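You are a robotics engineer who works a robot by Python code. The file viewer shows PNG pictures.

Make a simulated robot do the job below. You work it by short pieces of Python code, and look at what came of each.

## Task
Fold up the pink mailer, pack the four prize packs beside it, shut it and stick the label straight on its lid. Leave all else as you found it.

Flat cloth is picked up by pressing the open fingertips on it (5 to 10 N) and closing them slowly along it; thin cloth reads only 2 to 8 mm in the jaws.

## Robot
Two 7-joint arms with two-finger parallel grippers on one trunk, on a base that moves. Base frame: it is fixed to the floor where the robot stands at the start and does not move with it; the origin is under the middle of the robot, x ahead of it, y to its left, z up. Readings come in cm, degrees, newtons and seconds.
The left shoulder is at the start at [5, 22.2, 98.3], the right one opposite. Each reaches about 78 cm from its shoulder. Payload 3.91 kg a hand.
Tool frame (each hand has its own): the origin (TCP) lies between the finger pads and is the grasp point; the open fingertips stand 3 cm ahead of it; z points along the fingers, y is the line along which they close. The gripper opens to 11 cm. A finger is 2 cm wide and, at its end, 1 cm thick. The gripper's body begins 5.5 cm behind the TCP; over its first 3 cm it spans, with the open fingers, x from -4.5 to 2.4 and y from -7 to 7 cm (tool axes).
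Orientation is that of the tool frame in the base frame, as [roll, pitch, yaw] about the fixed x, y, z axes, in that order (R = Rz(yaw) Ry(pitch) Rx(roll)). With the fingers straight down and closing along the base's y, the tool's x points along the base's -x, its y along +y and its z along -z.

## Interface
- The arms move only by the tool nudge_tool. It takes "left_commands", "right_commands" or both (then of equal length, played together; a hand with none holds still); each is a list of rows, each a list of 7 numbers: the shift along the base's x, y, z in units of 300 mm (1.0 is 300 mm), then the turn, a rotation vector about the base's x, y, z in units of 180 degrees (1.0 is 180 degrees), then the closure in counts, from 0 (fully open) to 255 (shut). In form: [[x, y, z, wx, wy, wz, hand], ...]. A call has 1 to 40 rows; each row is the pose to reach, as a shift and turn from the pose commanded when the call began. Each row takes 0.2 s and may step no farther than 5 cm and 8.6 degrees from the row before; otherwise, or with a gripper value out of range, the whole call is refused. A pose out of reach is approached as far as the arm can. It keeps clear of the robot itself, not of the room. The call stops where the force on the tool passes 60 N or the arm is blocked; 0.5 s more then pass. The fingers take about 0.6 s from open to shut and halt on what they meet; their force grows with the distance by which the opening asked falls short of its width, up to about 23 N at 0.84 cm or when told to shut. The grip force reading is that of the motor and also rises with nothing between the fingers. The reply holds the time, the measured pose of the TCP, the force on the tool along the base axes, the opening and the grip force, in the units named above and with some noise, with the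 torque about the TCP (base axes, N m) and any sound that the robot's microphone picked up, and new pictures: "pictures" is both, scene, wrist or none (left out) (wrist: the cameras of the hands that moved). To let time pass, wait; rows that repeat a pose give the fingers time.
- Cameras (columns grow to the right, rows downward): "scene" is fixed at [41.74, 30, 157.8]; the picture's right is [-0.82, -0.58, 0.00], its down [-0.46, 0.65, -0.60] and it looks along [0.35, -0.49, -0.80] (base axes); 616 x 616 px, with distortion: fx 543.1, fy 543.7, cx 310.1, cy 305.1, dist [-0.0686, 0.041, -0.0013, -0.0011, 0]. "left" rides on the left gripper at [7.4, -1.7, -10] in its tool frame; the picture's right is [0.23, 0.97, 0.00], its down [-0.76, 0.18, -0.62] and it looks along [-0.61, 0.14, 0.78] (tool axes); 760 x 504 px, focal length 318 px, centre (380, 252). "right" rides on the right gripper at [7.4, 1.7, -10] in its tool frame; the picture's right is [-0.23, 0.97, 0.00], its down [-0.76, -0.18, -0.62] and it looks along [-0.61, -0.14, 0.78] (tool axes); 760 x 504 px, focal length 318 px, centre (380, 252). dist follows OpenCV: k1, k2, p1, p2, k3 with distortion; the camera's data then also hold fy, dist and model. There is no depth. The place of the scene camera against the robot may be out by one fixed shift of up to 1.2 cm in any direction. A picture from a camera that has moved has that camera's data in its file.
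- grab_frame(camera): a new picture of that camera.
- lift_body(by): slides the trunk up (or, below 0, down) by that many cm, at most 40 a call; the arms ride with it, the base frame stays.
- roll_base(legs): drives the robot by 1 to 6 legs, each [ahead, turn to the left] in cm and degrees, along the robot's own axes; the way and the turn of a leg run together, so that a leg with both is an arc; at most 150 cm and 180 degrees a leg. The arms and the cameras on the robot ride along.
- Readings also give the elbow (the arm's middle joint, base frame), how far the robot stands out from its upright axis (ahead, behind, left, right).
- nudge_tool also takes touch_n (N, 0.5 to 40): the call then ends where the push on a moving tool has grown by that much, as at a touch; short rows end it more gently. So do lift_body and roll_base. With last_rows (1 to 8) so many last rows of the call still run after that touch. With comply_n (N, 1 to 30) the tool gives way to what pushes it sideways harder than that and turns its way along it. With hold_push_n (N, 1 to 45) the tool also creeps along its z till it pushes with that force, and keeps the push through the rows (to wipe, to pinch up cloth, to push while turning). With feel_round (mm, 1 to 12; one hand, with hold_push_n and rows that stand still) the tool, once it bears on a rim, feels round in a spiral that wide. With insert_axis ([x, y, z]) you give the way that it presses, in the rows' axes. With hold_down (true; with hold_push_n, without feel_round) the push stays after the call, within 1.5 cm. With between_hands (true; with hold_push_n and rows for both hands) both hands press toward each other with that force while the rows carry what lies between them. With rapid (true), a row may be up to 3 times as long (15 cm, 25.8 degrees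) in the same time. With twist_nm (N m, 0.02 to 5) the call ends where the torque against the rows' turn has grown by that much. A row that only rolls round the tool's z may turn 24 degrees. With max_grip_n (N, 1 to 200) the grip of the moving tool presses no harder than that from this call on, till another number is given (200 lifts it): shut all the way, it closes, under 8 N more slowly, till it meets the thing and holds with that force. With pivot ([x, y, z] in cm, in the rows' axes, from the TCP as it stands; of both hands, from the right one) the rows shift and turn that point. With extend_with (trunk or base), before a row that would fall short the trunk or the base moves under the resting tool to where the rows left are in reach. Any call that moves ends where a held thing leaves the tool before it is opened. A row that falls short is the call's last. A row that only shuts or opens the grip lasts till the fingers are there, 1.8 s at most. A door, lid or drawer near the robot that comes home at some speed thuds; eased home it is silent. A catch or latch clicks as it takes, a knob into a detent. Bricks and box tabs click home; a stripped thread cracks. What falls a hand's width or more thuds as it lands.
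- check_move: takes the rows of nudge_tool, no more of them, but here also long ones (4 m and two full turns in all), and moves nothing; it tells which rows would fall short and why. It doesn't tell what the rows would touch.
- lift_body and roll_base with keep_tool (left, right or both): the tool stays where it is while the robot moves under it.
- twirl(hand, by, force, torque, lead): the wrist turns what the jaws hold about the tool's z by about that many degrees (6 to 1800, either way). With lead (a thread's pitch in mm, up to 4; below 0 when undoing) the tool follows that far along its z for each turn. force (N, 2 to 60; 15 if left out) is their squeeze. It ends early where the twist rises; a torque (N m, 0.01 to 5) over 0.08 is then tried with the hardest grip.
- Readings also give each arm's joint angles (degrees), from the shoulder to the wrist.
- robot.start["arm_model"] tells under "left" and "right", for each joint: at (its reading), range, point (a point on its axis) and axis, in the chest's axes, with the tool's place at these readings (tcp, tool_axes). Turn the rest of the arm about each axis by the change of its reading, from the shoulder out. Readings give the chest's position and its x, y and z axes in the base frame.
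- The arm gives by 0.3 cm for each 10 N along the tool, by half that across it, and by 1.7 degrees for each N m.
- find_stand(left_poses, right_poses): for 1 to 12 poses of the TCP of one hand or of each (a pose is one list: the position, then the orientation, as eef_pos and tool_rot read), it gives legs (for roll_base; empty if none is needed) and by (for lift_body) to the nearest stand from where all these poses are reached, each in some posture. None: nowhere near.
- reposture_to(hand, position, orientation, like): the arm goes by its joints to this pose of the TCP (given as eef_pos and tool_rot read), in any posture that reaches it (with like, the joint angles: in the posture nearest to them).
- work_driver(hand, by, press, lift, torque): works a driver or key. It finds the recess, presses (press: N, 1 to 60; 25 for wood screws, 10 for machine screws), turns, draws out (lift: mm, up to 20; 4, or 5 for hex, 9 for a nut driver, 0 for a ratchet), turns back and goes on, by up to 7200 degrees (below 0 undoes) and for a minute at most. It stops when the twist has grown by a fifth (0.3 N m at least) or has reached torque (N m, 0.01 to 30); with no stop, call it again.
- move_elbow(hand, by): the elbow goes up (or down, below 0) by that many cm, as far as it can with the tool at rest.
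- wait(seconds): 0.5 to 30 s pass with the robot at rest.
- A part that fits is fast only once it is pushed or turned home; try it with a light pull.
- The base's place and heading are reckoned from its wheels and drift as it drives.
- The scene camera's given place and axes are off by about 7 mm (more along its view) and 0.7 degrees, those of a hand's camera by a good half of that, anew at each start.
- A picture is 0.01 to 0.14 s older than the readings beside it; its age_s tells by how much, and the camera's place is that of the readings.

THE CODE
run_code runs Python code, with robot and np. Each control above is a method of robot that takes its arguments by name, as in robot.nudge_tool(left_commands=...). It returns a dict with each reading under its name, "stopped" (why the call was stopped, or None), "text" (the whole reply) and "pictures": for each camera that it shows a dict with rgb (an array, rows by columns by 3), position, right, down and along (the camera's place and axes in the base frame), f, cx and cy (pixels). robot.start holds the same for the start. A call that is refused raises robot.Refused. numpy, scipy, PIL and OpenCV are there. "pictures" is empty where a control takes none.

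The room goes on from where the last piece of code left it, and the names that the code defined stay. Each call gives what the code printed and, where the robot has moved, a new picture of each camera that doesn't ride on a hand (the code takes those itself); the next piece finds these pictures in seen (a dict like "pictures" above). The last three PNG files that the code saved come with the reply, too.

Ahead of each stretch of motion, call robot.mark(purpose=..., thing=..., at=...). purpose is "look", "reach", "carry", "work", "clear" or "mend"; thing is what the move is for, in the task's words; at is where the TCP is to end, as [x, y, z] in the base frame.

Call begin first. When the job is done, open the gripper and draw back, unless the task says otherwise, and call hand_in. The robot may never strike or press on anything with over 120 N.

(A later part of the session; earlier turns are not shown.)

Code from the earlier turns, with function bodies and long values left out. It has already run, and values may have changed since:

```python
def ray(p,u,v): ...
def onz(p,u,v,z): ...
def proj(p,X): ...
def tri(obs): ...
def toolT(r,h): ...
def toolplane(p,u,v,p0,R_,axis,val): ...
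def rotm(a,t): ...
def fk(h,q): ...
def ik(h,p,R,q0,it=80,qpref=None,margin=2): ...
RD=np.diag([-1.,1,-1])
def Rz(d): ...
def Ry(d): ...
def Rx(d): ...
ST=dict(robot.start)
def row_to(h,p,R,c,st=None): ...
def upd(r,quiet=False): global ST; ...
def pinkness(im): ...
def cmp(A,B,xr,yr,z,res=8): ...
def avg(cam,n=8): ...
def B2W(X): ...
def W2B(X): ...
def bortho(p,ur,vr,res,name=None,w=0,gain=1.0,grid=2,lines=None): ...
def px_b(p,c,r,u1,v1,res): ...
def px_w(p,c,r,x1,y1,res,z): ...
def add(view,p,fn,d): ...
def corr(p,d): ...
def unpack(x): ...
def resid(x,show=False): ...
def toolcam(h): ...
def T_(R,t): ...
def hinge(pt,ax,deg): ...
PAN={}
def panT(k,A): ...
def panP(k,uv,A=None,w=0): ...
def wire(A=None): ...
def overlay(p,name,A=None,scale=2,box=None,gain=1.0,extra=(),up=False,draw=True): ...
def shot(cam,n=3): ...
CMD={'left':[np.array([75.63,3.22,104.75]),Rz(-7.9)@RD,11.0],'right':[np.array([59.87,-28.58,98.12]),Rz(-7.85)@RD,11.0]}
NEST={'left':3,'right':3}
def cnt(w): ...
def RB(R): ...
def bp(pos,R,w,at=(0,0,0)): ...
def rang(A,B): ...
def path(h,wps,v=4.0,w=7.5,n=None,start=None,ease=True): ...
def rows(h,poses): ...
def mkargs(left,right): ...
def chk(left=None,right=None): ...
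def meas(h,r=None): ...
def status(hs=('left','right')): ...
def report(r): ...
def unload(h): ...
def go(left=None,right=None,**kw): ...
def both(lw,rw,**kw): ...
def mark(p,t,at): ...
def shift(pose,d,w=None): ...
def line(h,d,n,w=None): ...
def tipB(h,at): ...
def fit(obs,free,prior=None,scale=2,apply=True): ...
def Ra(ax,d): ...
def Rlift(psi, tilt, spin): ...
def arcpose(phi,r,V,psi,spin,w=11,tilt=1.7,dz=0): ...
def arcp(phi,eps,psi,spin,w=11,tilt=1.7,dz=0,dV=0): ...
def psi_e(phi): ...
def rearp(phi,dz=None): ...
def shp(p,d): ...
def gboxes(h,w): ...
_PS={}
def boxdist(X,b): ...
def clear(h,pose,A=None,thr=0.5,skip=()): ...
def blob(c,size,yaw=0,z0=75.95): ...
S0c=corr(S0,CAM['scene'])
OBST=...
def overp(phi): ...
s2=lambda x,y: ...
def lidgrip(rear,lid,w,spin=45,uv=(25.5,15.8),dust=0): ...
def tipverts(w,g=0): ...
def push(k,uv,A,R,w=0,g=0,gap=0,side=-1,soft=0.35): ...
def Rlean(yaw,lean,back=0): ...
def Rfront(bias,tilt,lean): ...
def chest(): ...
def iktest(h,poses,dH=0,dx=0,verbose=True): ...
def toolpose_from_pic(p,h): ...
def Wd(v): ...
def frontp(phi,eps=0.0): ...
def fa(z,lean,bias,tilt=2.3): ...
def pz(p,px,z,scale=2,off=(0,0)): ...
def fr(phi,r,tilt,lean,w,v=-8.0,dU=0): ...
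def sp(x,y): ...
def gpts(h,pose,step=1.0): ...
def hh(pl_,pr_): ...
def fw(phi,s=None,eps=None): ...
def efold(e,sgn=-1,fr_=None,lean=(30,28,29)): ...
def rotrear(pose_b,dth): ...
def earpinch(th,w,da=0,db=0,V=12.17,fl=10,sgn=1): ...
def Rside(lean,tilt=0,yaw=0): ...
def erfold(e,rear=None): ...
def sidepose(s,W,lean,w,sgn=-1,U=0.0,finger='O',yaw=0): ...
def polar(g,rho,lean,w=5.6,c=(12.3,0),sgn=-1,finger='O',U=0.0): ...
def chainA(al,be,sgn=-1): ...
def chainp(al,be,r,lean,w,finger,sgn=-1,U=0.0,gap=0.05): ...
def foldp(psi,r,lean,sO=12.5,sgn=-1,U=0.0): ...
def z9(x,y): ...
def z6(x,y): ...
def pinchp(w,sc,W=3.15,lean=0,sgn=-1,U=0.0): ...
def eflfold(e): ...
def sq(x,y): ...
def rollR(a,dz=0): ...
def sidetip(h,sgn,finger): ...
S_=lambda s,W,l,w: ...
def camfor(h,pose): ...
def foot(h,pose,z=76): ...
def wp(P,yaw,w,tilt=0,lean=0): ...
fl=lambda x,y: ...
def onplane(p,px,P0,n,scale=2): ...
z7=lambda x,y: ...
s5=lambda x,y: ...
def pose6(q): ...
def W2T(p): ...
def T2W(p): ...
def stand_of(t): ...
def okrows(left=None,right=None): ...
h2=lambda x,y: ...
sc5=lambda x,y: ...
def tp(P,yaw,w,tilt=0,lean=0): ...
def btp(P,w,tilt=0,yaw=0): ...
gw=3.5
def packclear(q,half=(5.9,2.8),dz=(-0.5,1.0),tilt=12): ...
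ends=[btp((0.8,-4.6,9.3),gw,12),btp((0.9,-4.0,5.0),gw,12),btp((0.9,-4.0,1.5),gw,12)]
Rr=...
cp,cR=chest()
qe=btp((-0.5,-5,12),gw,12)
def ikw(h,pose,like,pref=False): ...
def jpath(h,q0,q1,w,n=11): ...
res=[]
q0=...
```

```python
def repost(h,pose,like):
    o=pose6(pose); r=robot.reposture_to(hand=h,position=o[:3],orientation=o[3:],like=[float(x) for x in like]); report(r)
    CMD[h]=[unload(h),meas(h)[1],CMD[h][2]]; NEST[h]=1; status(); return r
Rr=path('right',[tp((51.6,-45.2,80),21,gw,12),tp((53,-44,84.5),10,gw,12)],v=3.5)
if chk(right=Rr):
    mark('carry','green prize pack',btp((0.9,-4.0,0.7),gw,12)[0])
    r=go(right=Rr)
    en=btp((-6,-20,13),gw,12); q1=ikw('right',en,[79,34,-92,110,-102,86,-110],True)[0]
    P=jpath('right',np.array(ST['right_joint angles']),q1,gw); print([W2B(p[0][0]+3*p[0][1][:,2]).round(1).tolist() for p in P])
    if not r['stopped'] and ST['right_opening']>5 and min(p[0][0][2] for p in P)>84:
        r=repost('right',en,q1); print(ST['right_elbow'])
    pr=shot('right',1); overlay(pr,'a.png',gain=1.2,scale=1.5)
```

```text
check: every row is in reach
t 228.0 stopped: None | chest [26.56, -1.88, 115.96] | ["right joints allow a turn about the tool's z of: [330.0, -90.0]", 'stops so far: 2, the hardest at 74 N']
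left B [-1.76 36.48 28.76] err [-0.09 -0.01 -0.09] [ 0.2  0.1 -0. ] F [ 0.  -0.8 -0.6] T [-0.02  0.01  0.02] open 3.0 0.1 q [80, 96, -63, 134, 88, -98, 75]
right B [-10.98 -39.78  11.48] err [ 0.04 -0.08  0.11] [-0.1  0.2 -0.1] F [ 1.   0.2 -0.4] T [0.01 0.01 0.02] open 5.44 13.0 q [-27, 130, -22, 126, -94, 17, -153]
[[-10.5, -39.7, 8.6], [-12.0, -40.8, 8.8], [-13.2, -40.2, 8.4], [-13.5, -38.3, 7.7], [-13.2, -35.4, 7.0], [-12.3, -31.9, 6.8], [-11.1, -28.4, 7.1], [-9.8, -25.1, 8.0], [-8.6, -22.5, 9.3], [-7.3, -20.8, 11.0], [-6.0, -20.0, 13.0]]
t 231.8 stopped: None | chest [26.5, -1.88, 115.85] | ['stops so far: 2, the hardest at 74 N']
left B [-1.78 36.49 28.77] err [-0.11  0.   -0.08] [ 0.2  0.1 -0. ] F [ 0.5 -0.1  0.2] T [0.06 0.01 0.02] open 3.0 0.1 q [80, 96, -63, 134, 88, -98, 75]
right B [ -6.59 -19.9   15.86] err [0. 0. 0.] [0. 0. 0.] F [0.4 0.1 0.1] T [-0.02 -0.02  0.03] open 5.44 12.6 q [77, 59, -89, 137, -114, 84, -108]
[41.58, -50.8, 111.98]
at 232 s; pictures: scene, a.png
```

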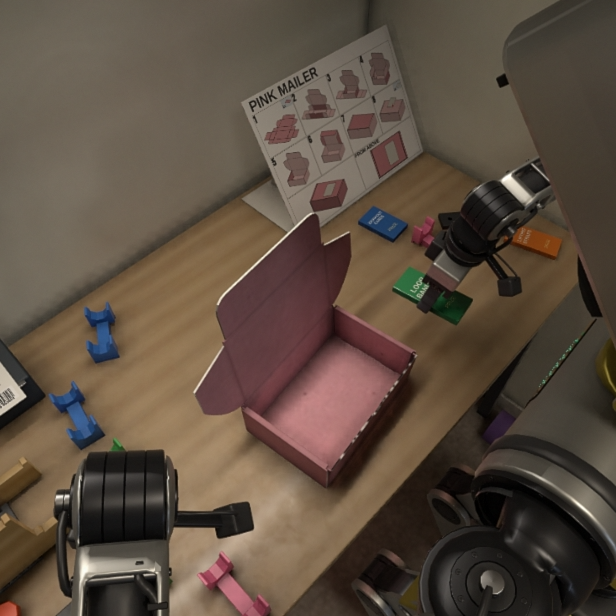

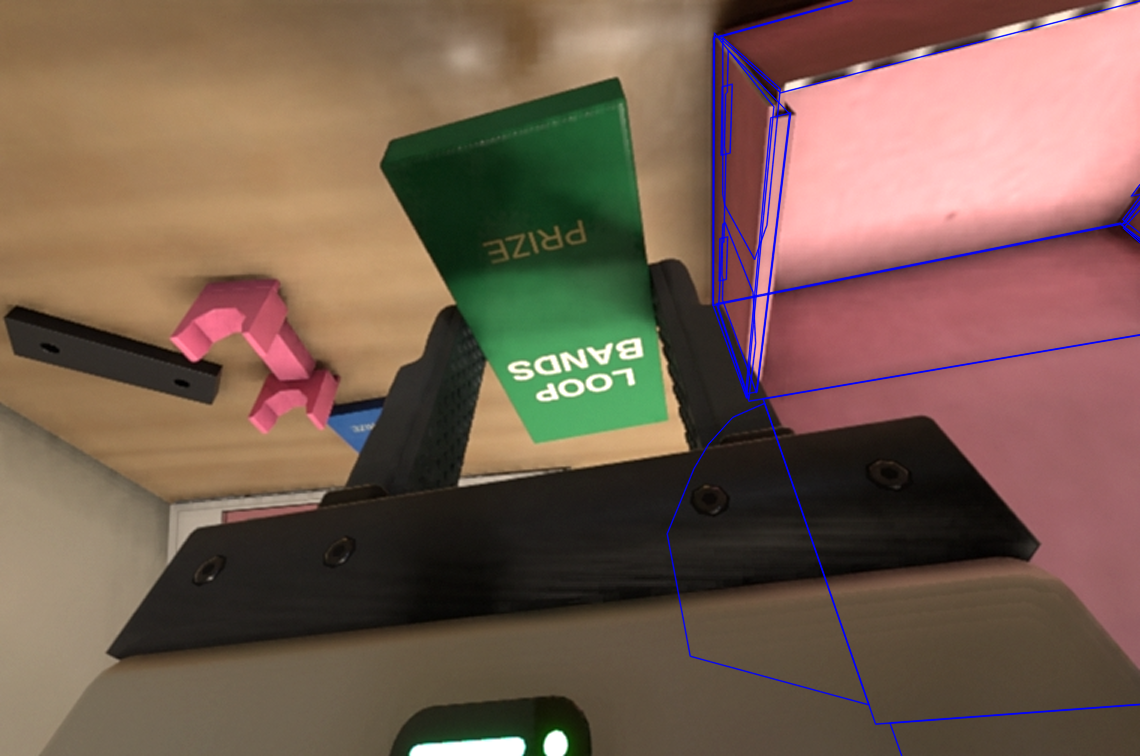

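```python
Rr=path('right',[btp((-1.5,-11,11.6),gw,12),btp((0.7,-4.8,9.0),gw,12),btp((0.9,-4.1,5.0),gw,12),btp((0.9,-4.1,1.4),gw,12)],v=4.0)
print([clear('right',(q[0],q[1],5.5),skip=('packG',))+packclear(q) for q in Rr])
if chk(right=Rr):
    r=go(right=Rr)
    if not r['stopped']:
        r=go(right=line('right',(0,0,-1.1),3),touch_n=3); print(tipB('right',(0,0,3)))
    pr=shot('right',1); overlay(pr,'a.png',gain=1.2,scale=1.5)
```

```text
['', '', '', '', '', '', '', '']
check: every row is in reach
t 233.9 stopped: None | chest [26.43, -1.91, 116.02] | ["right joints allow a turn about the tool's z of: [300.0, -90.0]", 'stops so far: 2, the hardest at 74 N']
left B [-1.77 36.49 28.77] err [-0.1   0.   -0.08] [ 0.2  0.1 -0. ] F [ 0.3 -0.4  0.1] T [-0.01 -0.04 -0.03] open 3.0 0.1 q [80, 96, -63, 135, 88, -98, 75]
right B [ 0.3  -4.09  4.46] err [0.01 0.01 0.06] [0.1 0.1 0.3] F [ 0.1  0.8 -0.6] T [-0.    0.02  0.06] open 5.44 12.9 q [67, 20, -98, 104, -127, 78, -97]
t 235.2 stopped: stopped in row 3 (right hand): the force on the tool changed by as much as was asked; the commanded pose now lies on the row's line, as far along as the tool got | chest [26.43, -1.91, 116.01] | ["right joints allow a turn about the tool's z of: [300.0, -100.0]", 'stops so far: 2, the hardest at 74 N', "stopped in row 3 (right hand): the force on the tool changed by as much as was asked; the commanded pose now lies on the row's line, as far along as the tool got"]
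left B [-1.78 36.49 28.77] err [-0.11  0.   -0.08] [ 0.2  0.1 -0. ] F [ 0.2 -0.2 -0.1] T [0.01 0.03 0.02] open 3.0 0.0 q [80, 96, -63, 135, 88, -98, 75]
right B [ 0.42 -4.2   3.52] err [0. 0. 0.] [ 0.1 -0.   0.2] F [0.2 0.1 0. ] T [ 0.06 -0.02 -0.01] open 5.44 13.3 q [67, 19, -99, 103, -128, 78, -98]
[ 1.04170469 -4.18760847  0.58556167]
at 235 s; pictures: scene, a.png
```

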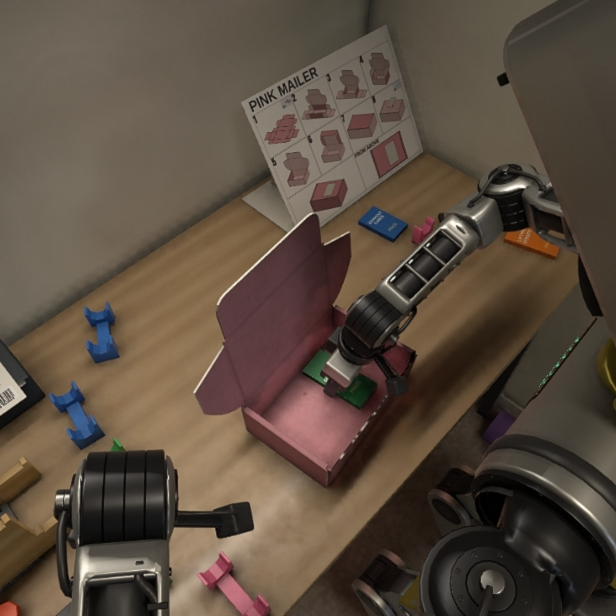

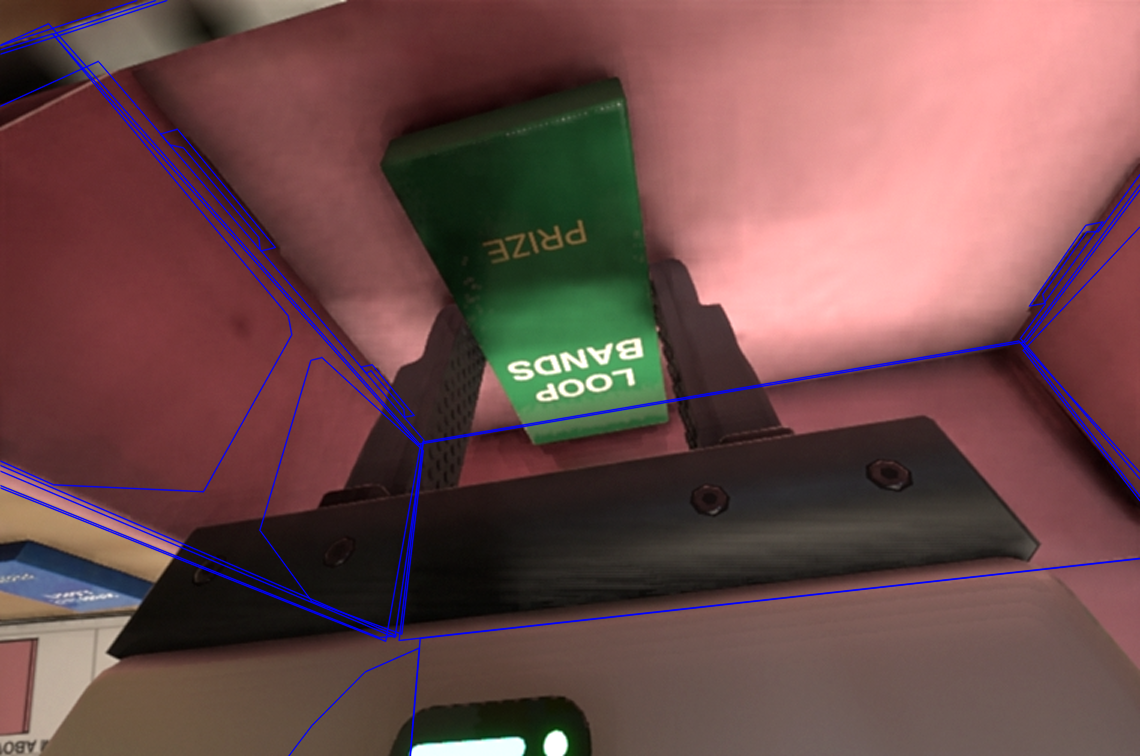

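```python
O=np.array([onz(S0c,*sc5(*p_),77.1) for p_ in [(910,462),(871,539),(1130,628),(1161,545)]]); cO=O.mean(0); print(O.round(2),cO)
d=(O[0]+O[1]-O[2]-O[3])/2; yO=np.degrees(np.arctan2(d[1],d[0])); print(yO,np.linalg.norm(d))
c=tuple(CMD['right']); o1=(c[0],c[1],6.9)
up=path('right',[btp((0.7,-4.2,6),6.9,12),btp((0.0,-6,10.5),6.9,10,-6),btp((-3,-16,12),7.2,7,-35),tp((57,-34,87.5),-85,7.6,2),tp((52.5,-50,85.5),-135,8,0),tp((cO[0],cO[1],82.5),yO-180,8,0)],start=o1,v=4.5,w=8.0)
print(len(up),[clear('right',q,skip=('packG',)) for q in up])
o=iktest('right',up,verbose=False); print([(x[0],B2W(np.array(x[3],float)).round().tolist()) for x in o[::4]+o[-1:]])
ok=chk(right=[o1]+up)
```

```text
[[ 56.07 -61.66  77.1 ]
 [ 55.57 -56.37  77.1 ]
 [ 44.77 -58.02  77.1 ]
 [ 45.4  -63.36  77.1 ]] [ 50.45414412 -59.85094615  77.1       ]
8.860398458520374 10.86727547368733
25 ['', '', '', '', '', '', '', '', '', '', '', '', '', '', '', '', '', '', '', '', '', '', '', '', '']
[([69, 20, -98, 105, -126, 80, -97], [53.0, -36.0, 105.0]), ([75, 33, -87, 120, -112, 93, -80], [51.0, -42.0, 109.0]), ([72, 52, -83, 126, -108, 93, -62], [44.0, -49.0, 110.0]), ([69, 68, -80, 125, -104, 88, -48], [36.0, -53.0, 112.0]), ([65, 85, -79, 120, -100, 79, -38], [28.0, -54.0, 114.0]), ([62, 94, -82, 107, -94, 71, -28], [24.0, -54.0, 116.0]), ([61, 93, -84, 93, -90, 66, -17], [24.0, -54.0, 116.0]), ([61, 93, -84, 93, -90, 66, -17], [24.0, -54.0, 116.0])]
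check: every row is in reach
at 235 s; pictures: scene
```

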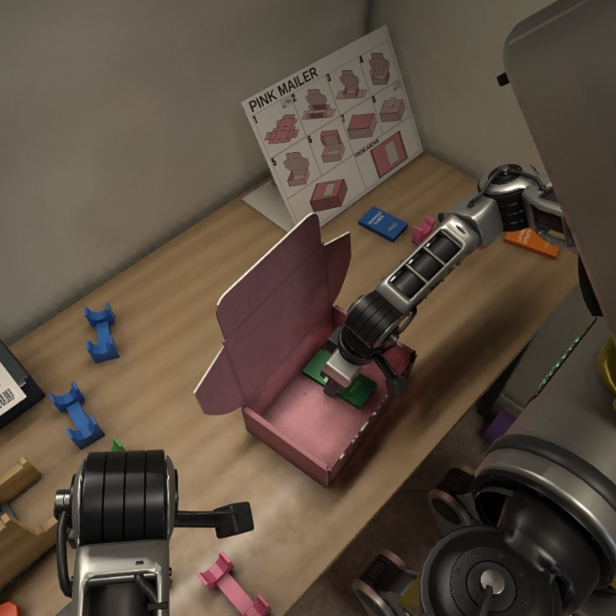

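```python
down=tp((cO[0],cO[1],76.4),yO-180,7,0)
back=[tp((cO[0],cO[1],81),yO-180,7,0),tp((52.5,-50,85.5),-135,7,0),tp((57,-34,87.5),-90,7,0),btp((-3,-16,12),7,0,-45),btp((0,-3,11.5),7,0,-12),btp((0.9,3.9,8),7,0,0),btp((0.9,3.9,0.6),7,0,0)]
print(okrows(right=up[1::2]+[down]+back))
mark('clear','green prize pack',up[3][0])
r=go(right=[o1])
mark('reach','orange prize pack',down[0])
r=go(right=up); print(ST['right_elbow'])
pr=shot('right'); overlay(pr,'a.png',draw=False,gain=1.2)
```

```text
ok
t 235.8 stopped: None | chest [26.43, -1.91, 116.02] | ["right joints allow a turn about the tool's z of: [300.0, -100.0]", 'stops so far: 2, the hardest at 74 N']
left B [-1.77 36.49 28.77] err [-0.1   0.   -0.08] [ 0.2  0.1 -0. ] F [ 0.3 -0.4  0. ] T [0.02 0.01 0.02] open 3.0 0.1 q [80, 96, -63, 134, 88, -98, 75]
right B [ 0.26 -4.21  3.63] err [-0.08 -0.01  0.05] [ 0.1 -0.   0.2] F [ 0.3  0.5 -0.2] T [ 0.04  0.01 -0.04] open 6.95 0.0 q [67, 20, -99, 103, -128, 78, -98]
t 241.2 stopped: None | chest [26.43, -1.9, 116.02] | ["right joints allow a turn about the tool's z of: [190.0, -150.0]", 'stops so far: 2, the hardest at 74 N']
left B [-1.78 36.49 28.77] err [-0.11  0.   -0.08] [ 0.2  0.1 -0. ] F [0.6 0.5 0.1] T [ 0.    0.   -0.04] open 3.0 0.0 q [80, 96, -63, 135, 88, -98, 75]
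right B [-12.81 -55.27   9.29] err [ 0.06  0.11 -0.09] [-0.1 -0.2  0.2] F [-0.3  0.4 -0.4] T [0.04 0.01 0.01] open 7.91 0.0 q [57, 94, -81, 94, -90, 66, -17]
[24.59, -54.09, 116.09]
at 241 s; pictures: scene, a.png
```

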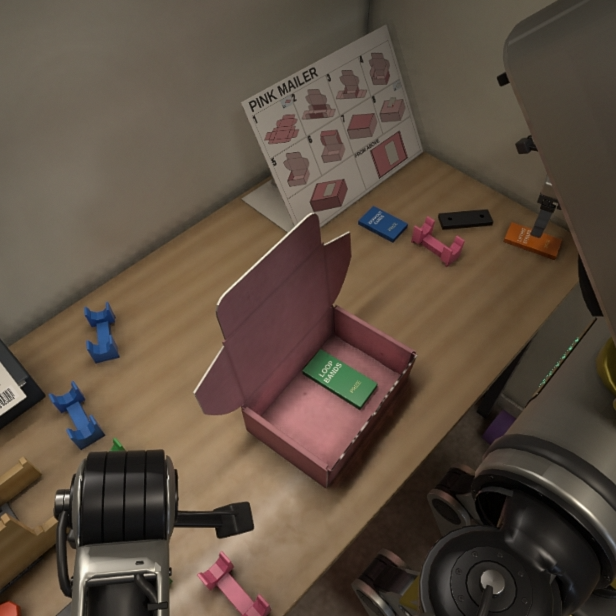

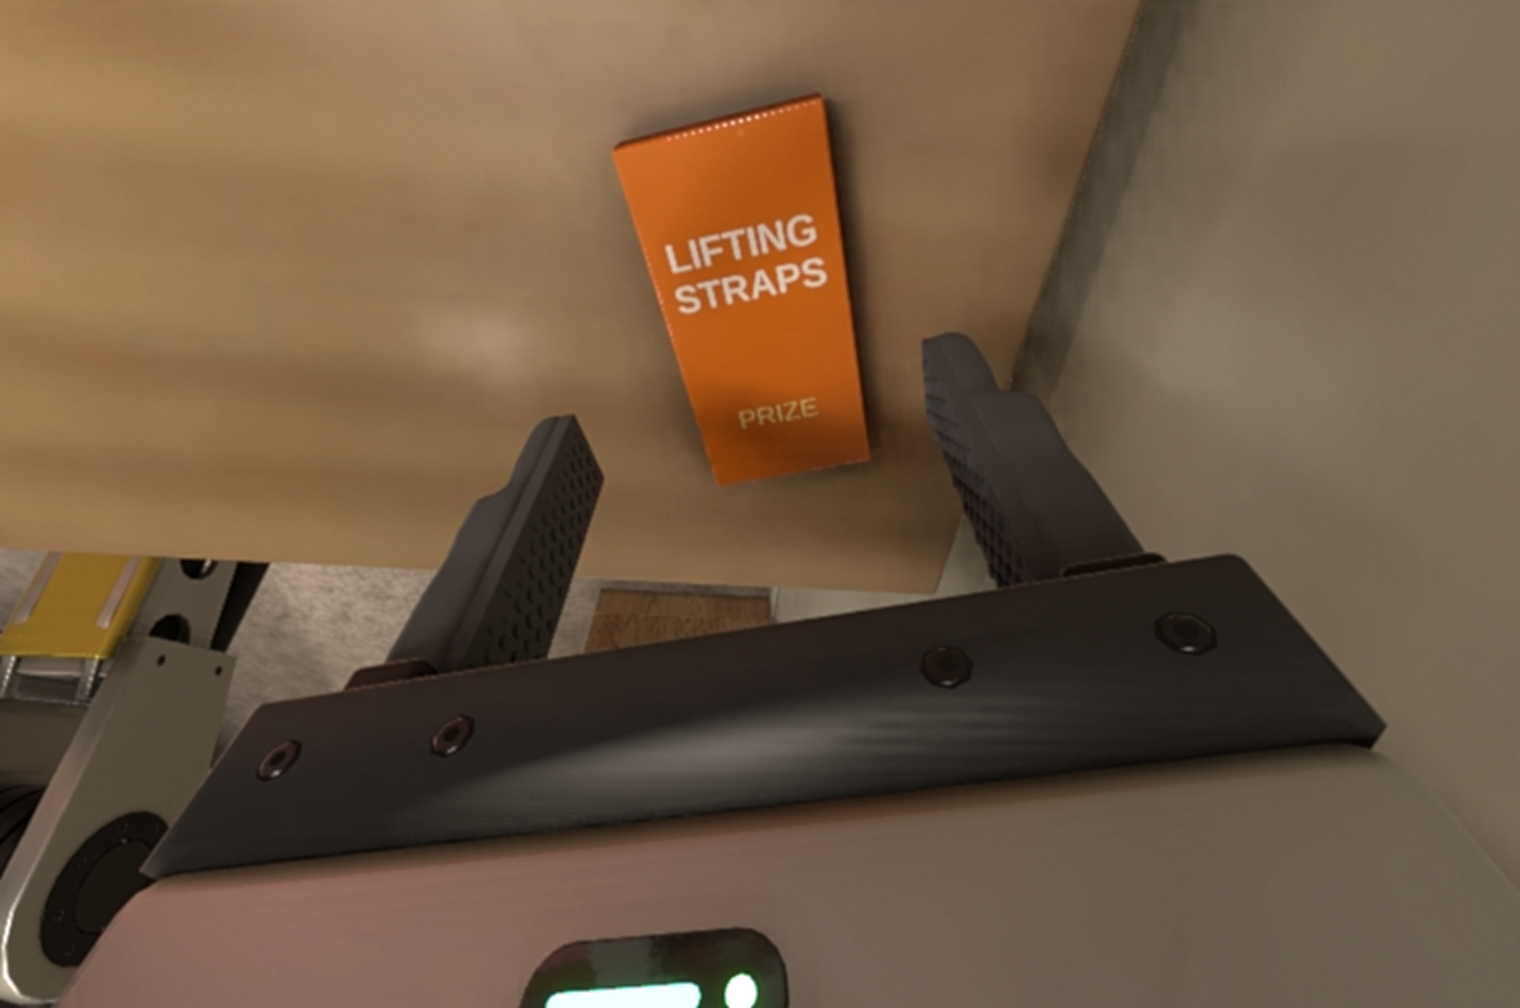

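```python
PRo=pr
px=[(824,101),(613,151),(719,485),(870,460)]
for a,b in zip(px,[(910,462),(871,539),(1130,628),(1161,545)]): print(tri([(pr,*h2(*a)),(S0c,*sc5(*b))]))
O=np.array([pz(pr,p_,77.25) for p_ in px]); cO=O.mean(0); d=(O[0]+O[1]-O[2]-O[3])/2; yO=np.degrees(np.arctan2(d[1],d[0])); print(O.round(2),cO,yO,np.linalg.norm(d),np.linalg.norm(O[0]-O[1]))
print('floor',pz(pr,(600,588),0).round(),pz(pr,(775,595),0).round(),pz(pr,(300,600),0).round())
g1=tp((cO[0],cO[1],76.35),yO-180,7.2,0)
Rr=path('right',[tp((cO[0],cO[1],78.8),yO-180,7.4,0),g1],v=2.5)
if abs(yO-8)<3 and np.linalg.norm(cO[:2]-[50.45,-59.85])<1 and chk(right=Rr):
    r=go(right=Rr)
    c=tuple(CMD['right']); r=go(right=[(c[0],c[1],3.5)],max_grip_n=14)
    pr=shot('right',1); overlay(pr,'a.png',draw=False,gain=1.2,scale=1)
```

```text
(array([ 56.02272605, -61.90424665,  76.91462725]), [0.09, 0.09])
(array([ 55.40758403, -56.52838357,  77.01156692]), [0.19, 0.19])
(array([ 44.70781807, -58.10510318,  77.10110955]), [0.09, 0.09])
(array([ 45.36826089, -63.42046161,  77.09347899]), [0.05, 0.05])
[[ 55.97 -61.9   77.25]
 [ 55.26 -56.62  77.25]
 [ 44.72 -58.16  77.25]
 [ 45.42 -63.42  77.25]] [ 50.34387198 -60.02663844  77.25      ] 8.261845319132835 10.652135199328091 5.328666506127839
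floor [-37. -20.   0.] [-42. -57.   0.] [-36.  45.   0.]
check: every row is in reach
t 242.5 stopped: None | chest [26.43, -1.91, 116.02] | ["right joints allow a turn about the tool's z of: [190.0, -150.0]", 'stops so far: 2, the hardest at 74 N']
left B [-1.77 36.49 28.77] err [-0.1   0.   -0.08] [ 0.2  0.1 -0. ] F [ 0.3 -0.2  0.5] T [0.01 0.   0.  ] open 3.0 0.0 q [80, 96, -63, 135, 88, -98, 75]
right B [-13.15 -55.48   3.27] err [-0.1   0.09  0.  ] [-0.2 -0.   0.4] F [ 0.4 -0.8  0.4] T [-0.01 -0.02  0.02] open 7.24 0.2 q [51, 88, -85, 87, -90, 57, -18]
t 243.5 stopped: None | chest [26.43, -1.91, 116.02] | ["right joints allow a turn about the tool's z of: [190.0, -150.0]", 'stops so far: 2, the hardest at 74 N']
left B [-1.77 36.49 28.77] err [-0.1   0.   -0.08] [ 0.2  0.1 -0. ] F [-0.3  0.7  0. ] T [-0.    0.01  0.02] open 3.0 0.0 q [80, 96, -63, 135, 88, -98, 75]
right B [-13.1  -55.45   3.28] err [-0.04  0.1   0.01] [-0.2 -0.   0.4] F [0.1 0.4 0.2] T [-0.01  0.04  0.02] open 5.46 13.5 q [51, 88, -85, 87, -90, 57, -17]
at 244 s; pictures: scene, a.png
```

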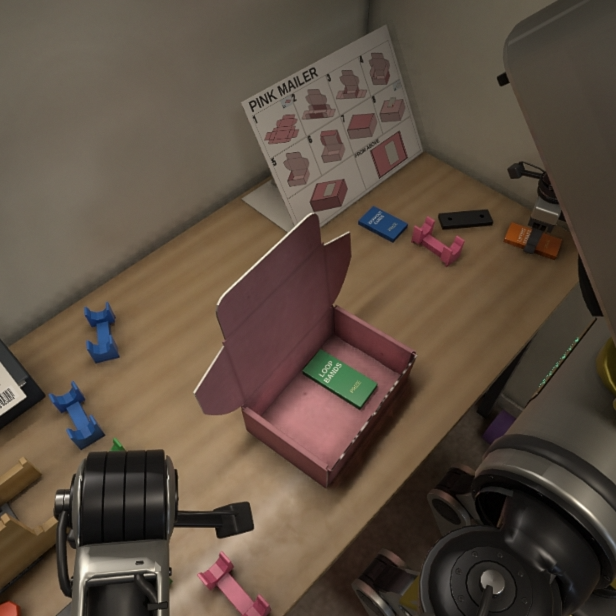

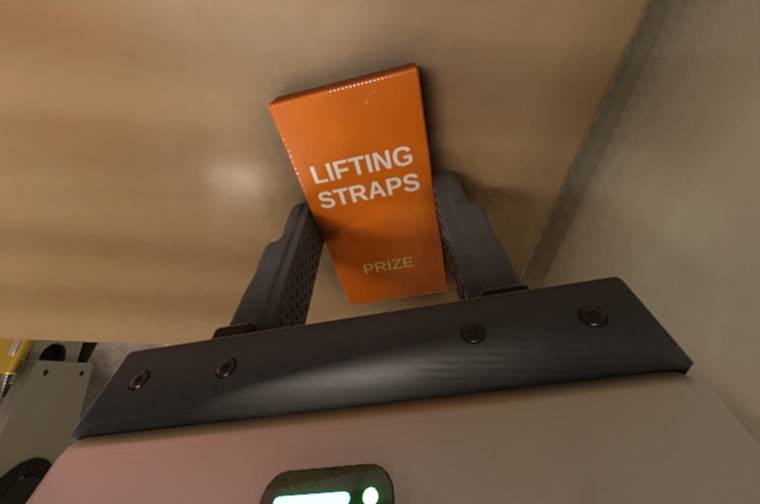

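```python
Rr=path('right',[tp((50.6,-59.2,80.5),yO-180+4,gw,0),tp((52.5,-50,85.5),-138,gw,0),tp((56.5,-35,87.8),-92,gw,0),btp((-3.2,-17,12),gw,0,-48),btp((-0.5,-4,11.6),gw,0,-14),btp((0.9,3.4,8.5),gw,0,-1),btp((1.2,4.1,4.5),gw,0,0),btp((1.2,4.1,1.2),gw,0,0)],v=4.5,w=8.0)
print(len(Rr),[clear('right',(q[0],q[1],5.5),skip=('packG','packO'))+packclear(q,(5.5,2.8),tilt=0) for q in Rr])
if chk(right=Rr):
    mark('carry','orange prize pack',btp((1.2,4.1,0.5),gw,0)[0])
    r=go(right=Rr)
    if not r['stopped']:
        r=go(right=line('right',(0,0,-0.95),3),touch_n=3); print(tipB('right',(0,0,3)))
    pr=shot('right',1); overlay(pr,'a.png',gain=1.2,scale=1.5)
```

```text
27 ['', '', '', '', '', '', '', '', '', '', '', '', '', '', '', '', '', '', '', '', '', '', '', '', '', '', '']
check: every row is in reach
t 249.4 stopped: None | chest [26.47, -1.78, 115.74] | ["right joints allow a turn about the tool's z of: [300.0, -70.0]", 'stops so far: 2, the hardest at 74 N']
left B [-1.77 36.49 28.77] err [-0.1   0.   -0.08] [ 0.2  0.1 -0. ] F [ 0.8 -0.2 -0.5] T [-0.    0.01  0.04] open 3.0 0.1 q [80, 96, -63, 134, 88, -98, 75]
right B [1.21 4.2  4.13] err [ 0.01  0.08 -0.06] [ 0.2 -0.   0.2] F [-0.5 -0.1 -0.9] T [ 0.01 -0.03  0.01] open 5.43 11.9 q [68, 2, -96, 82, -111, 81, -105]
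t 250.7 stopped: stopped in row 3 (right hand): the force on the tool changed by as much as was asked; the commanded pose now lies on the row's line, as far along as the tool got | chest [26.46, -1.78, 115.73] | ["right joints allow a turn about the tool's z of: [300.0, -70.0]", 'stops so far: 2, the hardest at 74 N', "stopped in row 3 (right hand): the force on the tool changed by as much as was asked; the commanded pose now lies on the row's line, as far along as the tool got"]
left B [-1.79 36.49 28.77] err [-0.12  0.   -0.08] [ 0.2  0.1 -0. ] F [-0.1  1.   0. ] T [-0.    0.01  0.01] open 3.0 0.1 q [80, 96, -63, 134, 88, -98, 75]
right B [1.17 4.16 3.52] err [-0.   -0.02  0.01] [0.1 0.1 0.2] F [-0.2 -1.3  0.4] T [-0.06  0.02 -0.01] open 5.43 12.5 q [67, 2, -96, 82, -112, 80, -105]
[1.1628728  4.16287824 0.52000914]
at 251 s; pictures: scene, a.png
```

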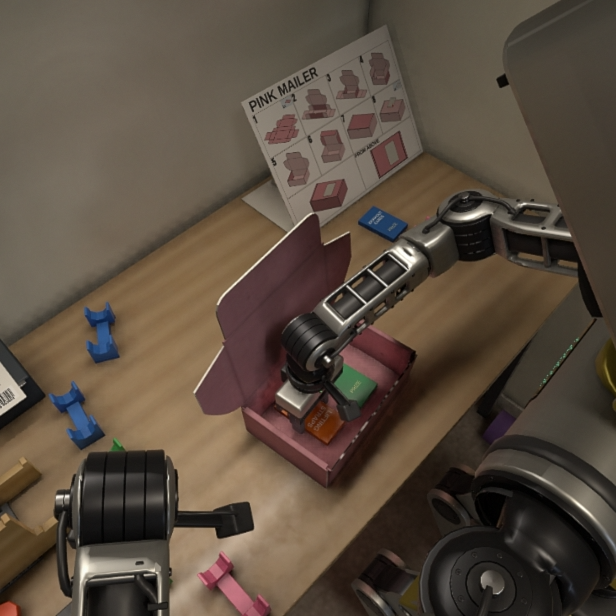

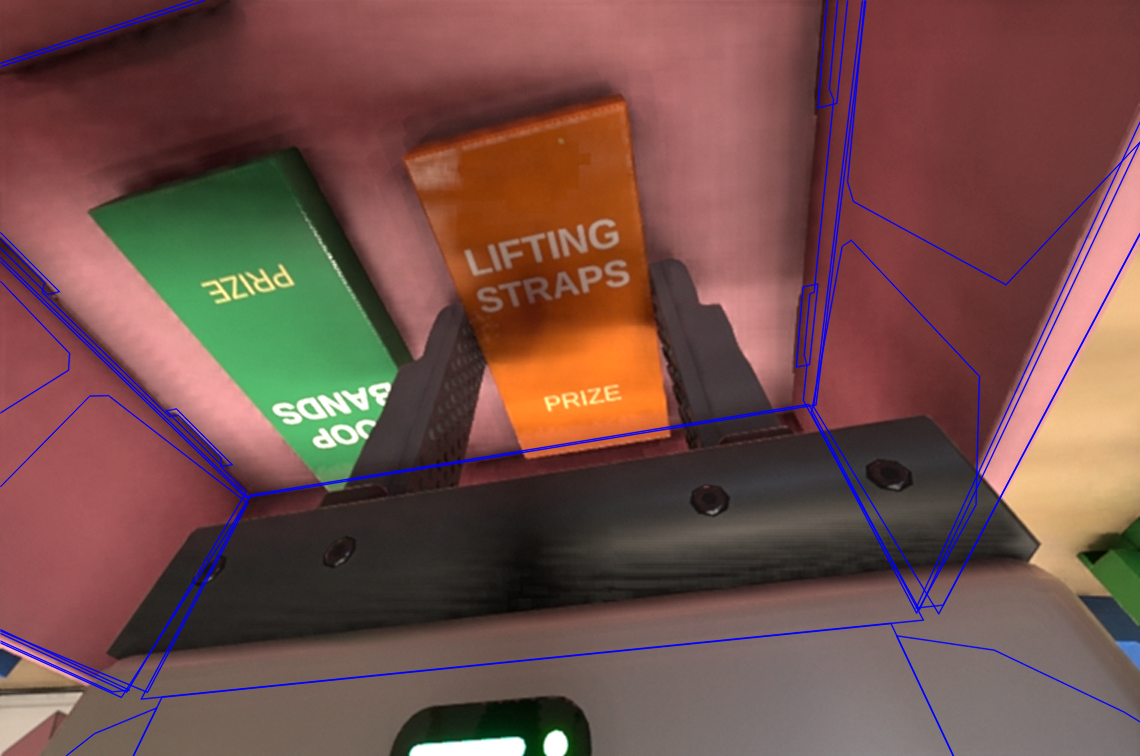

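```python
Bq=np.array([onz(S0c,*sc5(*p_),77.1) for p_ in [(218,380),(141,459),(316,543),(389,470)]]); cB=Bq.mean(0)
d=(Bq[0]+Bq[1]-Bq[2]-Bq[3])/2; yB=np.degrees(np.arctan2(d[1],d[0])); print(Bq.round(2),cB,yB,np.linalg.norm(d),np.linalg.norm(Bq[0]-Bq[1]))
c=tuple(CMD['right']); o1=(c[0],c[1],6.8)
up=path('right',[btp((1.0,4.0,6),6.8,1),btp((0.6,1.5,10.5),6.8,4),btp((0,-14,12),7.2,10,-2),btp((2.5,-29,11.5),7.6,14,-4),tp((73,-43,85.5),yB-3,8.2,15),tp((cB[0]-0.6,cB[1],82),yB-1,8.4,15)],start=o1,v=4.6)
print(len(up),[clear('right',q,skip=('packG',)) for q in up])
o=iktest('right',up,verbose=False); print([(x[0],B2W(np.array(x[3],float)).round().tolist()) for x in o[::4]+o[-1:]])
down=tp((cB[0],cB[1],76.45),yB,7.6,15)
back=[tp((cB[0],cB[1],81),yB,7,15),tp((73,-42,85.5),-3,7,15),btp((2,-29,11.5),7,15,-3),btp((0,-14,12),7,15,0),btp((1,-4,8),7,15,0),btp((1,-4,2),7,15,0)]
print(okrows(right=up+[down]+back))
```

```text
[[ 82.95 -48.39  77.1 ]
 [ 83.02 -42.28  77.1 ]
 [ 74.4  -42.4   77.1 ]
 [ 74.07 -47.94  77.1 ]] [ 78.61116867 -45.25548072  77.1       ] -1.062430731017788 8.752334439955394 6.1084372926433375
16 ['', '', '', '', '', '', '', '', '', '', '', '', '', '', '', '']
[([69, 2, -95, 84, -111, 83, -104], [56.0, -27.0, 105.0]), ([78, 21, -89, 110, -109, 89, -98], [54.0, -37.0, 110.0]), ([78, 55, -89, 122, -112, 81, -116], [43.0, -50.0, 112.0]), ([77, 64, -88, 98, -105, 68, -147], [39.0, -52.0, 112.0]), ([74, 51, -88, 71, -100, 62, -164], [44.0, -49.0, 110.0])]
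ok
at 251 s; pictures: scene
```

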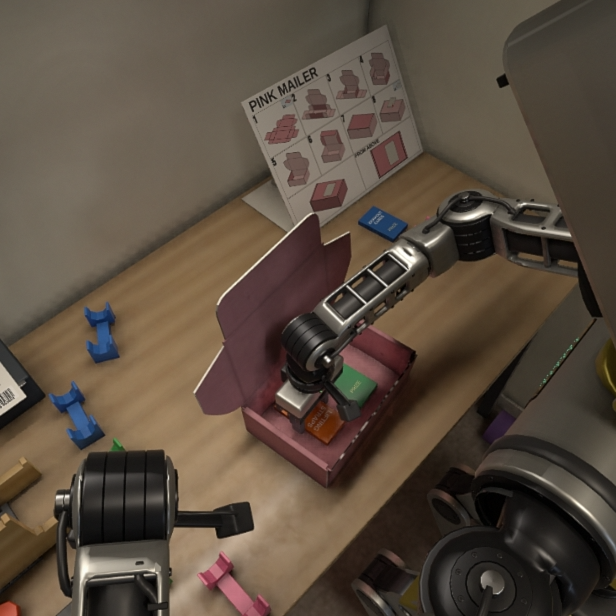

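```python
mark('clear','orange prize pack',up[2][0])
r=go(right=[o1])
mark('reach','blue prize pack',down[0])
r=go(right=up); print(ST['right_elbow'])
pr=shot('right'); overlay(pr,'a.png',draw=False,gain=1.2)
```

```text
t 251.3 stopped: None | chest [26.46, -1.78, 115.73] | ["right joints allow a turn about the tool's z of: [300.0, -70.0]", 'stops so far: 2, the hardest at 74 N']
left B [-1.77 36.49 28.77] err [-0.1   0.   -0.08] [ 0.2  0.1 -0. ] F [0.1 0.3 0.8] T [-0.02  0.03  0.03] open 3.0 0.1 q [80, 96, -63, 134, 88, -98, 75]
right B [1.17 4.15 3.51] err [-0.   -0.01  0.  ] [ 0.1 -0.   0.2] F [ 0.5  0.2 -0.1] T [ 0.   -0.03  0.01] open 6.83 0.1 q [67, 2, -96, 82, -112, 80, -105]
t 255.2 stopped: None | chest [26.46, -1.78, 115.73] | ["right joints allow a turn about the tool's z of: [340.0, 0.0]", 'stops so far: 2, the hardest at 74 N']
left B [-1.77 36.48 28.77] err [-0.1  -0.01 -0.08] [ 0.2  0.1 -0. ] F [ 0.1 -0.3  1. ] T [-0.01  0.01 -0.01] open 3.0 0.1 q [80, 96, -63, 134, 88, -98, 75]
right B [ 13.76 -40.97   8.69] err [-0.05 -0.17 -0.07] [-0.4 -0.1  0.4] F [-0.7  0.3  1. ] T [0.02 0.02 0.01] open 8.45 0.1 q [73, 52, -87, 71, -101, 62, -165]
[44.32, -48.94, 110.11]
at 255 s; pictures: scene, a.png
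```

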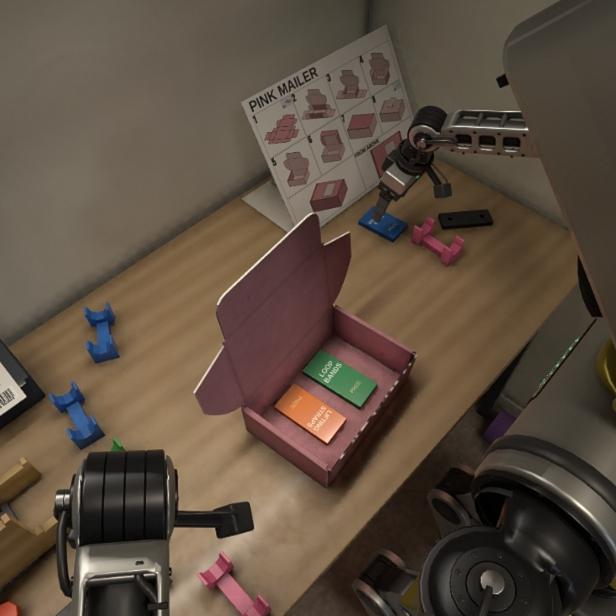

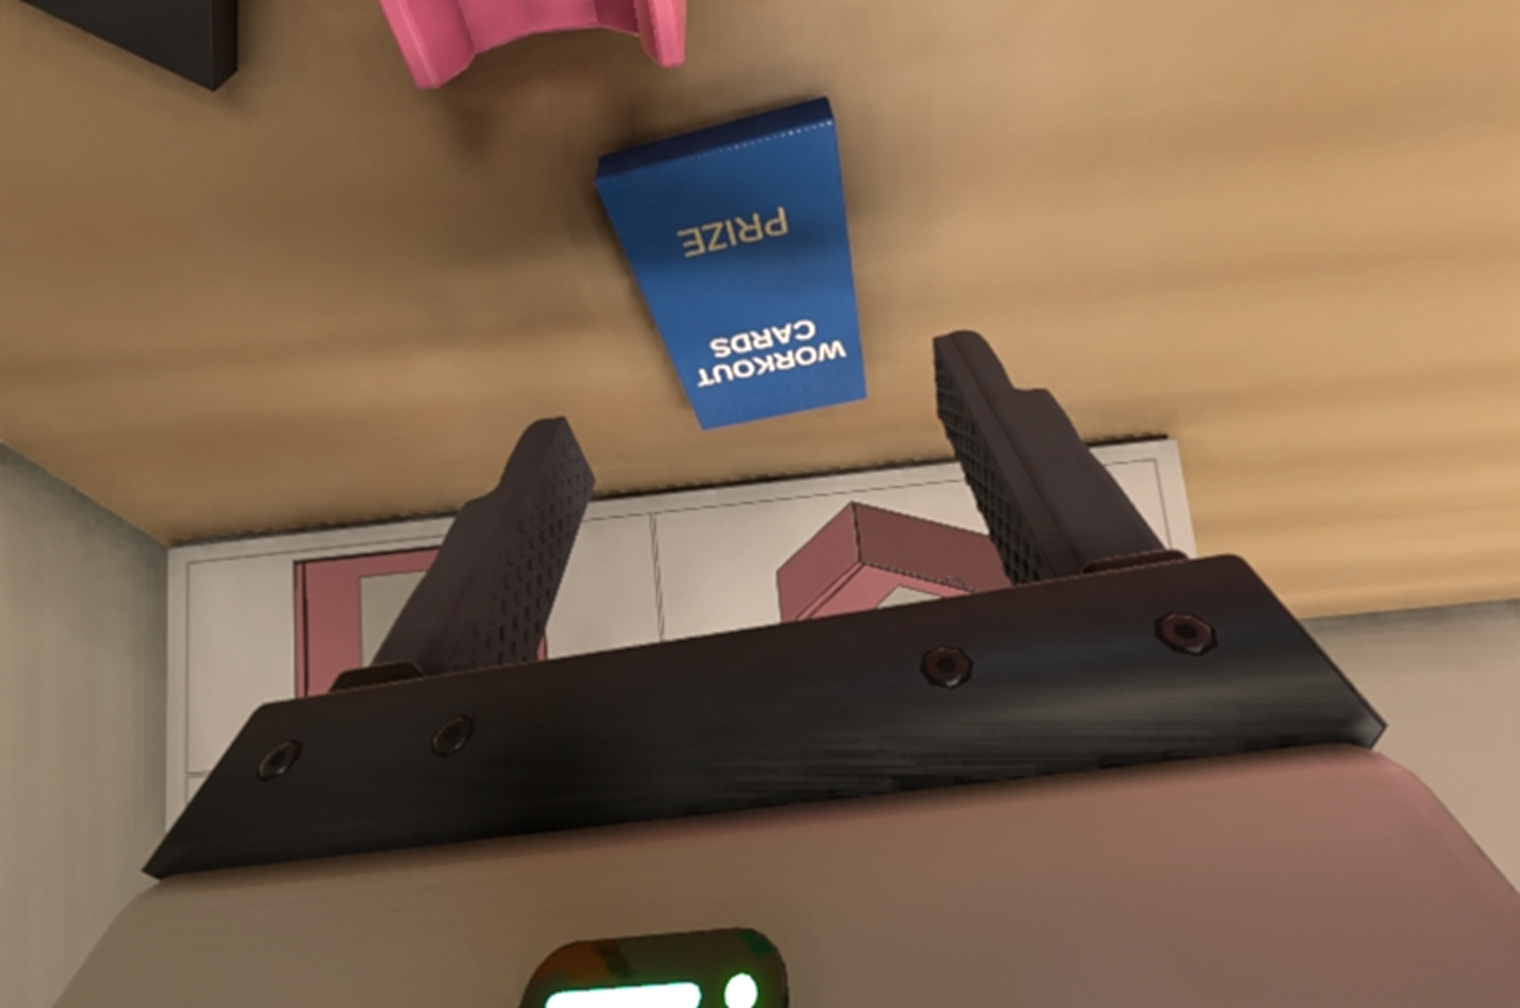

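```python
PRb=pr
px=[(703,430),(866,398),(834,122),(596,183)]
Bq=np.array([pz(pr,p_,77.2) for p_ in px]); cB=Bq.mean(0); d=(Bq[0]+Bq[1]-Bq[2]-Bq[3])/2; yB=np.degrees(np.arctan2(d[1],d[0])); print(Bq.round(2),cB,yB,np.linalg.norm(d),np.linalg.norm(Bq[0]-Bq[1]),pz(pr,(828,98),76).round(2))
g1=tp((cB[0],cB[1],76.48),yB,7.6,15)
Rr=path('right',[tp((cB[0]-0.2,cB[1],78.8),yB,7.8,15),g1],v=2.5)
print([clear('right',q,skip=('packB',)) for q in Rr])
if abs(yB+1)<3 and np.linalg.norm(cB[:2]-[78.6,-45.3])<1 and chk(right=Rr):
    r=go(right=Rr)
    c=tuple(CMD['right']); r=go(right=[(c[0],c[1],3.5)],max_grip_n=14)
    pr=shot('right',1); overlay(pr,'a.png',draw=False,gain=1.2,scale=1)
```

```text
[[ 82.83 -48.4   77.2 ]
 [ 82.99 -42.78  77.2 ]
 [ 74.27 -42.51  77.2 ]
 [ 74.09 -48.17  77.2 ]] [ 78.54185925 -45.46502803  77.2       ] -1.6783582456216055 8.731163180887618 5.622323496482687 [ 74.24 -42.5   76.  ]
['', '', '', 'f+/table:0.3 f-/table:0.3']
check: every row is in reach
t 256.6 stopped: None | chest [26.46, -1.77, 115.74] | ["right joints allow a turn about the tool's z of: [340.0, 0.0]", 'stops so far: 2, the hardest at 74 N']
left B [-1.77 36.49 28.77] err [-0.1   0.   -0.08] [ 0.2  0.1 -0. ] F [-0.5 -0.2 -0.3] T [0.01 0.01 0.01] open 3.0 0.0 q [80, 96, -63, 134, 88, -98, 75]
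right B [ 14.34 -41.08   3.34] err [-0.01 -0.11  0.03] [-0.2  0.   0.2] F [-0.1  0.8  0. ] T [-0.02 -0.01 -0.06] open 7.59 0.1 q [67, 47, -87, 62, -101, 56, -168]
t 257.6 stopped: None | chest [26.46, -1.78, 115.73] | ["right joints allow a turn about the tool's z of: [340.0, 0.0]", 'stops so far: 2, the hardest at 74 N']
left B [-1.77 36.48 28.77] err [-0.1  -0.01 -0.08] [ 0.2  0.1 -0. ] F [0.6 0.4 0.2] T [-0.01 -0.03  0.01] open 3.0 0.1 q [80, 96, -63, 134, 88, -98, 75]
right B [ 14.35 -41.08   3.36] err [-0.   -0.09  0.04] [-0.2  0.   0.2] F [-0.9 -0.8  0.5] T [ 0.01  0.   -0.03] open 5.74 12.3 q [67, 47, -87, 62, -101, 56, -168]
at 258 s; pictures: scene, a.png
```

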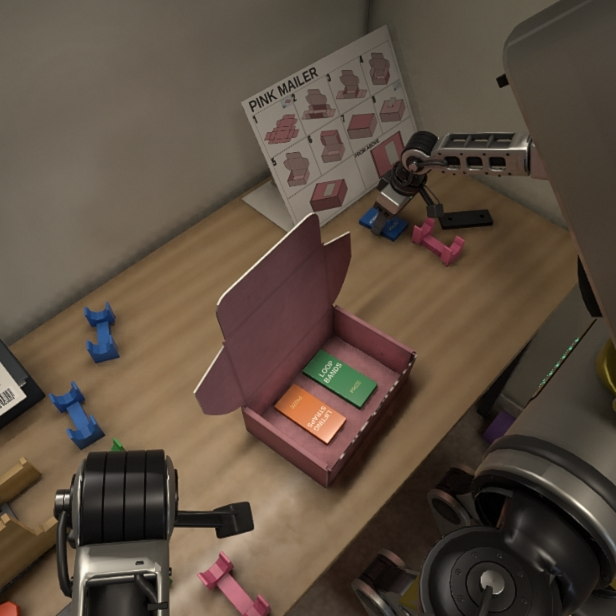

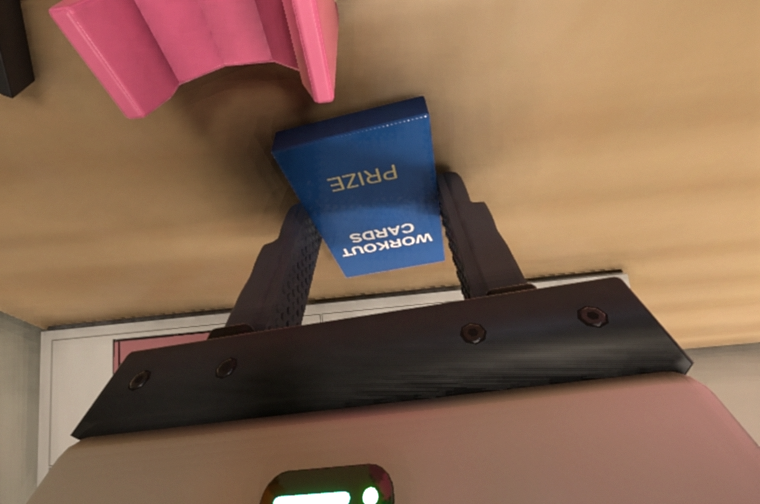

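```python
Rr=path('right',[tp((78.4,-45.2,81),yB-0.5,gw,15),tp((76.5,-43,85.3),-3,gw,15),btp((3,-30,11.5),gw,15,-3),btp((0,-15,11.8),gw,15,-1),btp((0.8,-5,9.3),gw,15),btp((1.2,-4.2,5.5),gw,15),btp((1.2,-4.2,2.6),gw,15)],v=4.5)
print(len(Rr),[clear('right',(q[0],q[1],5.8),skip=('packG','packO','packB'))+packclear(q,(4.5,2.9),tilt=15) for q in Rr])
if chk(right=Rr):
    mark('carry','blue prize pack',btp((1.2,-4.2,1.8),gw,15)[0])
    r=go(right=Rr)
    if not r['stopped']:
        r=go(right=line('right',(0,0,-1.15),3),touch_n=3); print(tipB('right',(0,0,3)))
    pr=shot('right',1); overlay(pr,'a.png',gain=1.2,scale=1.5)
```

```text
15 ['', '', '', '', '', '', '', '', '', '', '', '', '', '', '']
check: every row is in reach
t 261.1 stopped: None | chest [26.42, -1.86, 115.81] | ["right joints allow a turn about the tool's z of: [300.0, -100.0]", 'stops so far: 2, the hardest at 74 N']
left B [-1.77 36.48 28.77] err [-0.1  -0.01 -0.08] [ 0.2  0.1 -0. ] F [ 0.4 -0.1  0.1] T [0.02 0.   0.  ] open 3.0 0.0 q [80, 96, -63, 134, 88, -98, 75]
right B [ 0.67 -4.44  5.57] err [ 0.21 -0.2   0.06] [-0.1 -0.1  0.6] F [ 1.3  0.1 -0.5] T [-0.01 -0.    0.02] open 5.73 12.6 q [69, 21, -98, 107, -129, 80, -96]
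t 262.2 stopped: stopped in row 3 (right hand): the force on the tool changed by as much as was asked; the commanded pose now lies on the row's line, as far along as the tool got | chest [26.41, -1.86, 115.8] | ["right joints allow a turn about the tool's z of: [300.0, -100.0]", 'stops so far: 2, the hardest at 74 N', "stopped in row 3 (right hand): the force on the tool changed by as much as was asked; the commanded pose now lies on the row's line, as far along as the tool got"]
left B [-1.79 36.49 28.76] err [-0.12  0.   -0.09] [ 0.2  0.1 -0. ] F [0.4 0.  0. ] T [-0.01 -0.03  0.  ] open 3.0 0.1 q [80, 96, -63, 134, 88, -98, 75]
right B [ 0.65 -4.42  4.99] err [ 0.01 -0.02  0.04] [-0.3 -0.2  0.4] F [ 0.8 -1.1  1.6] T [-0.03 -0.04 -0.01] open 5.73 12.4 q [68, 20, -99, 107, -130, 79, -96]
[ 1.43547895 -4.43302712  2.0949902 ]
at 262 s; pictures: scene, a.png
```

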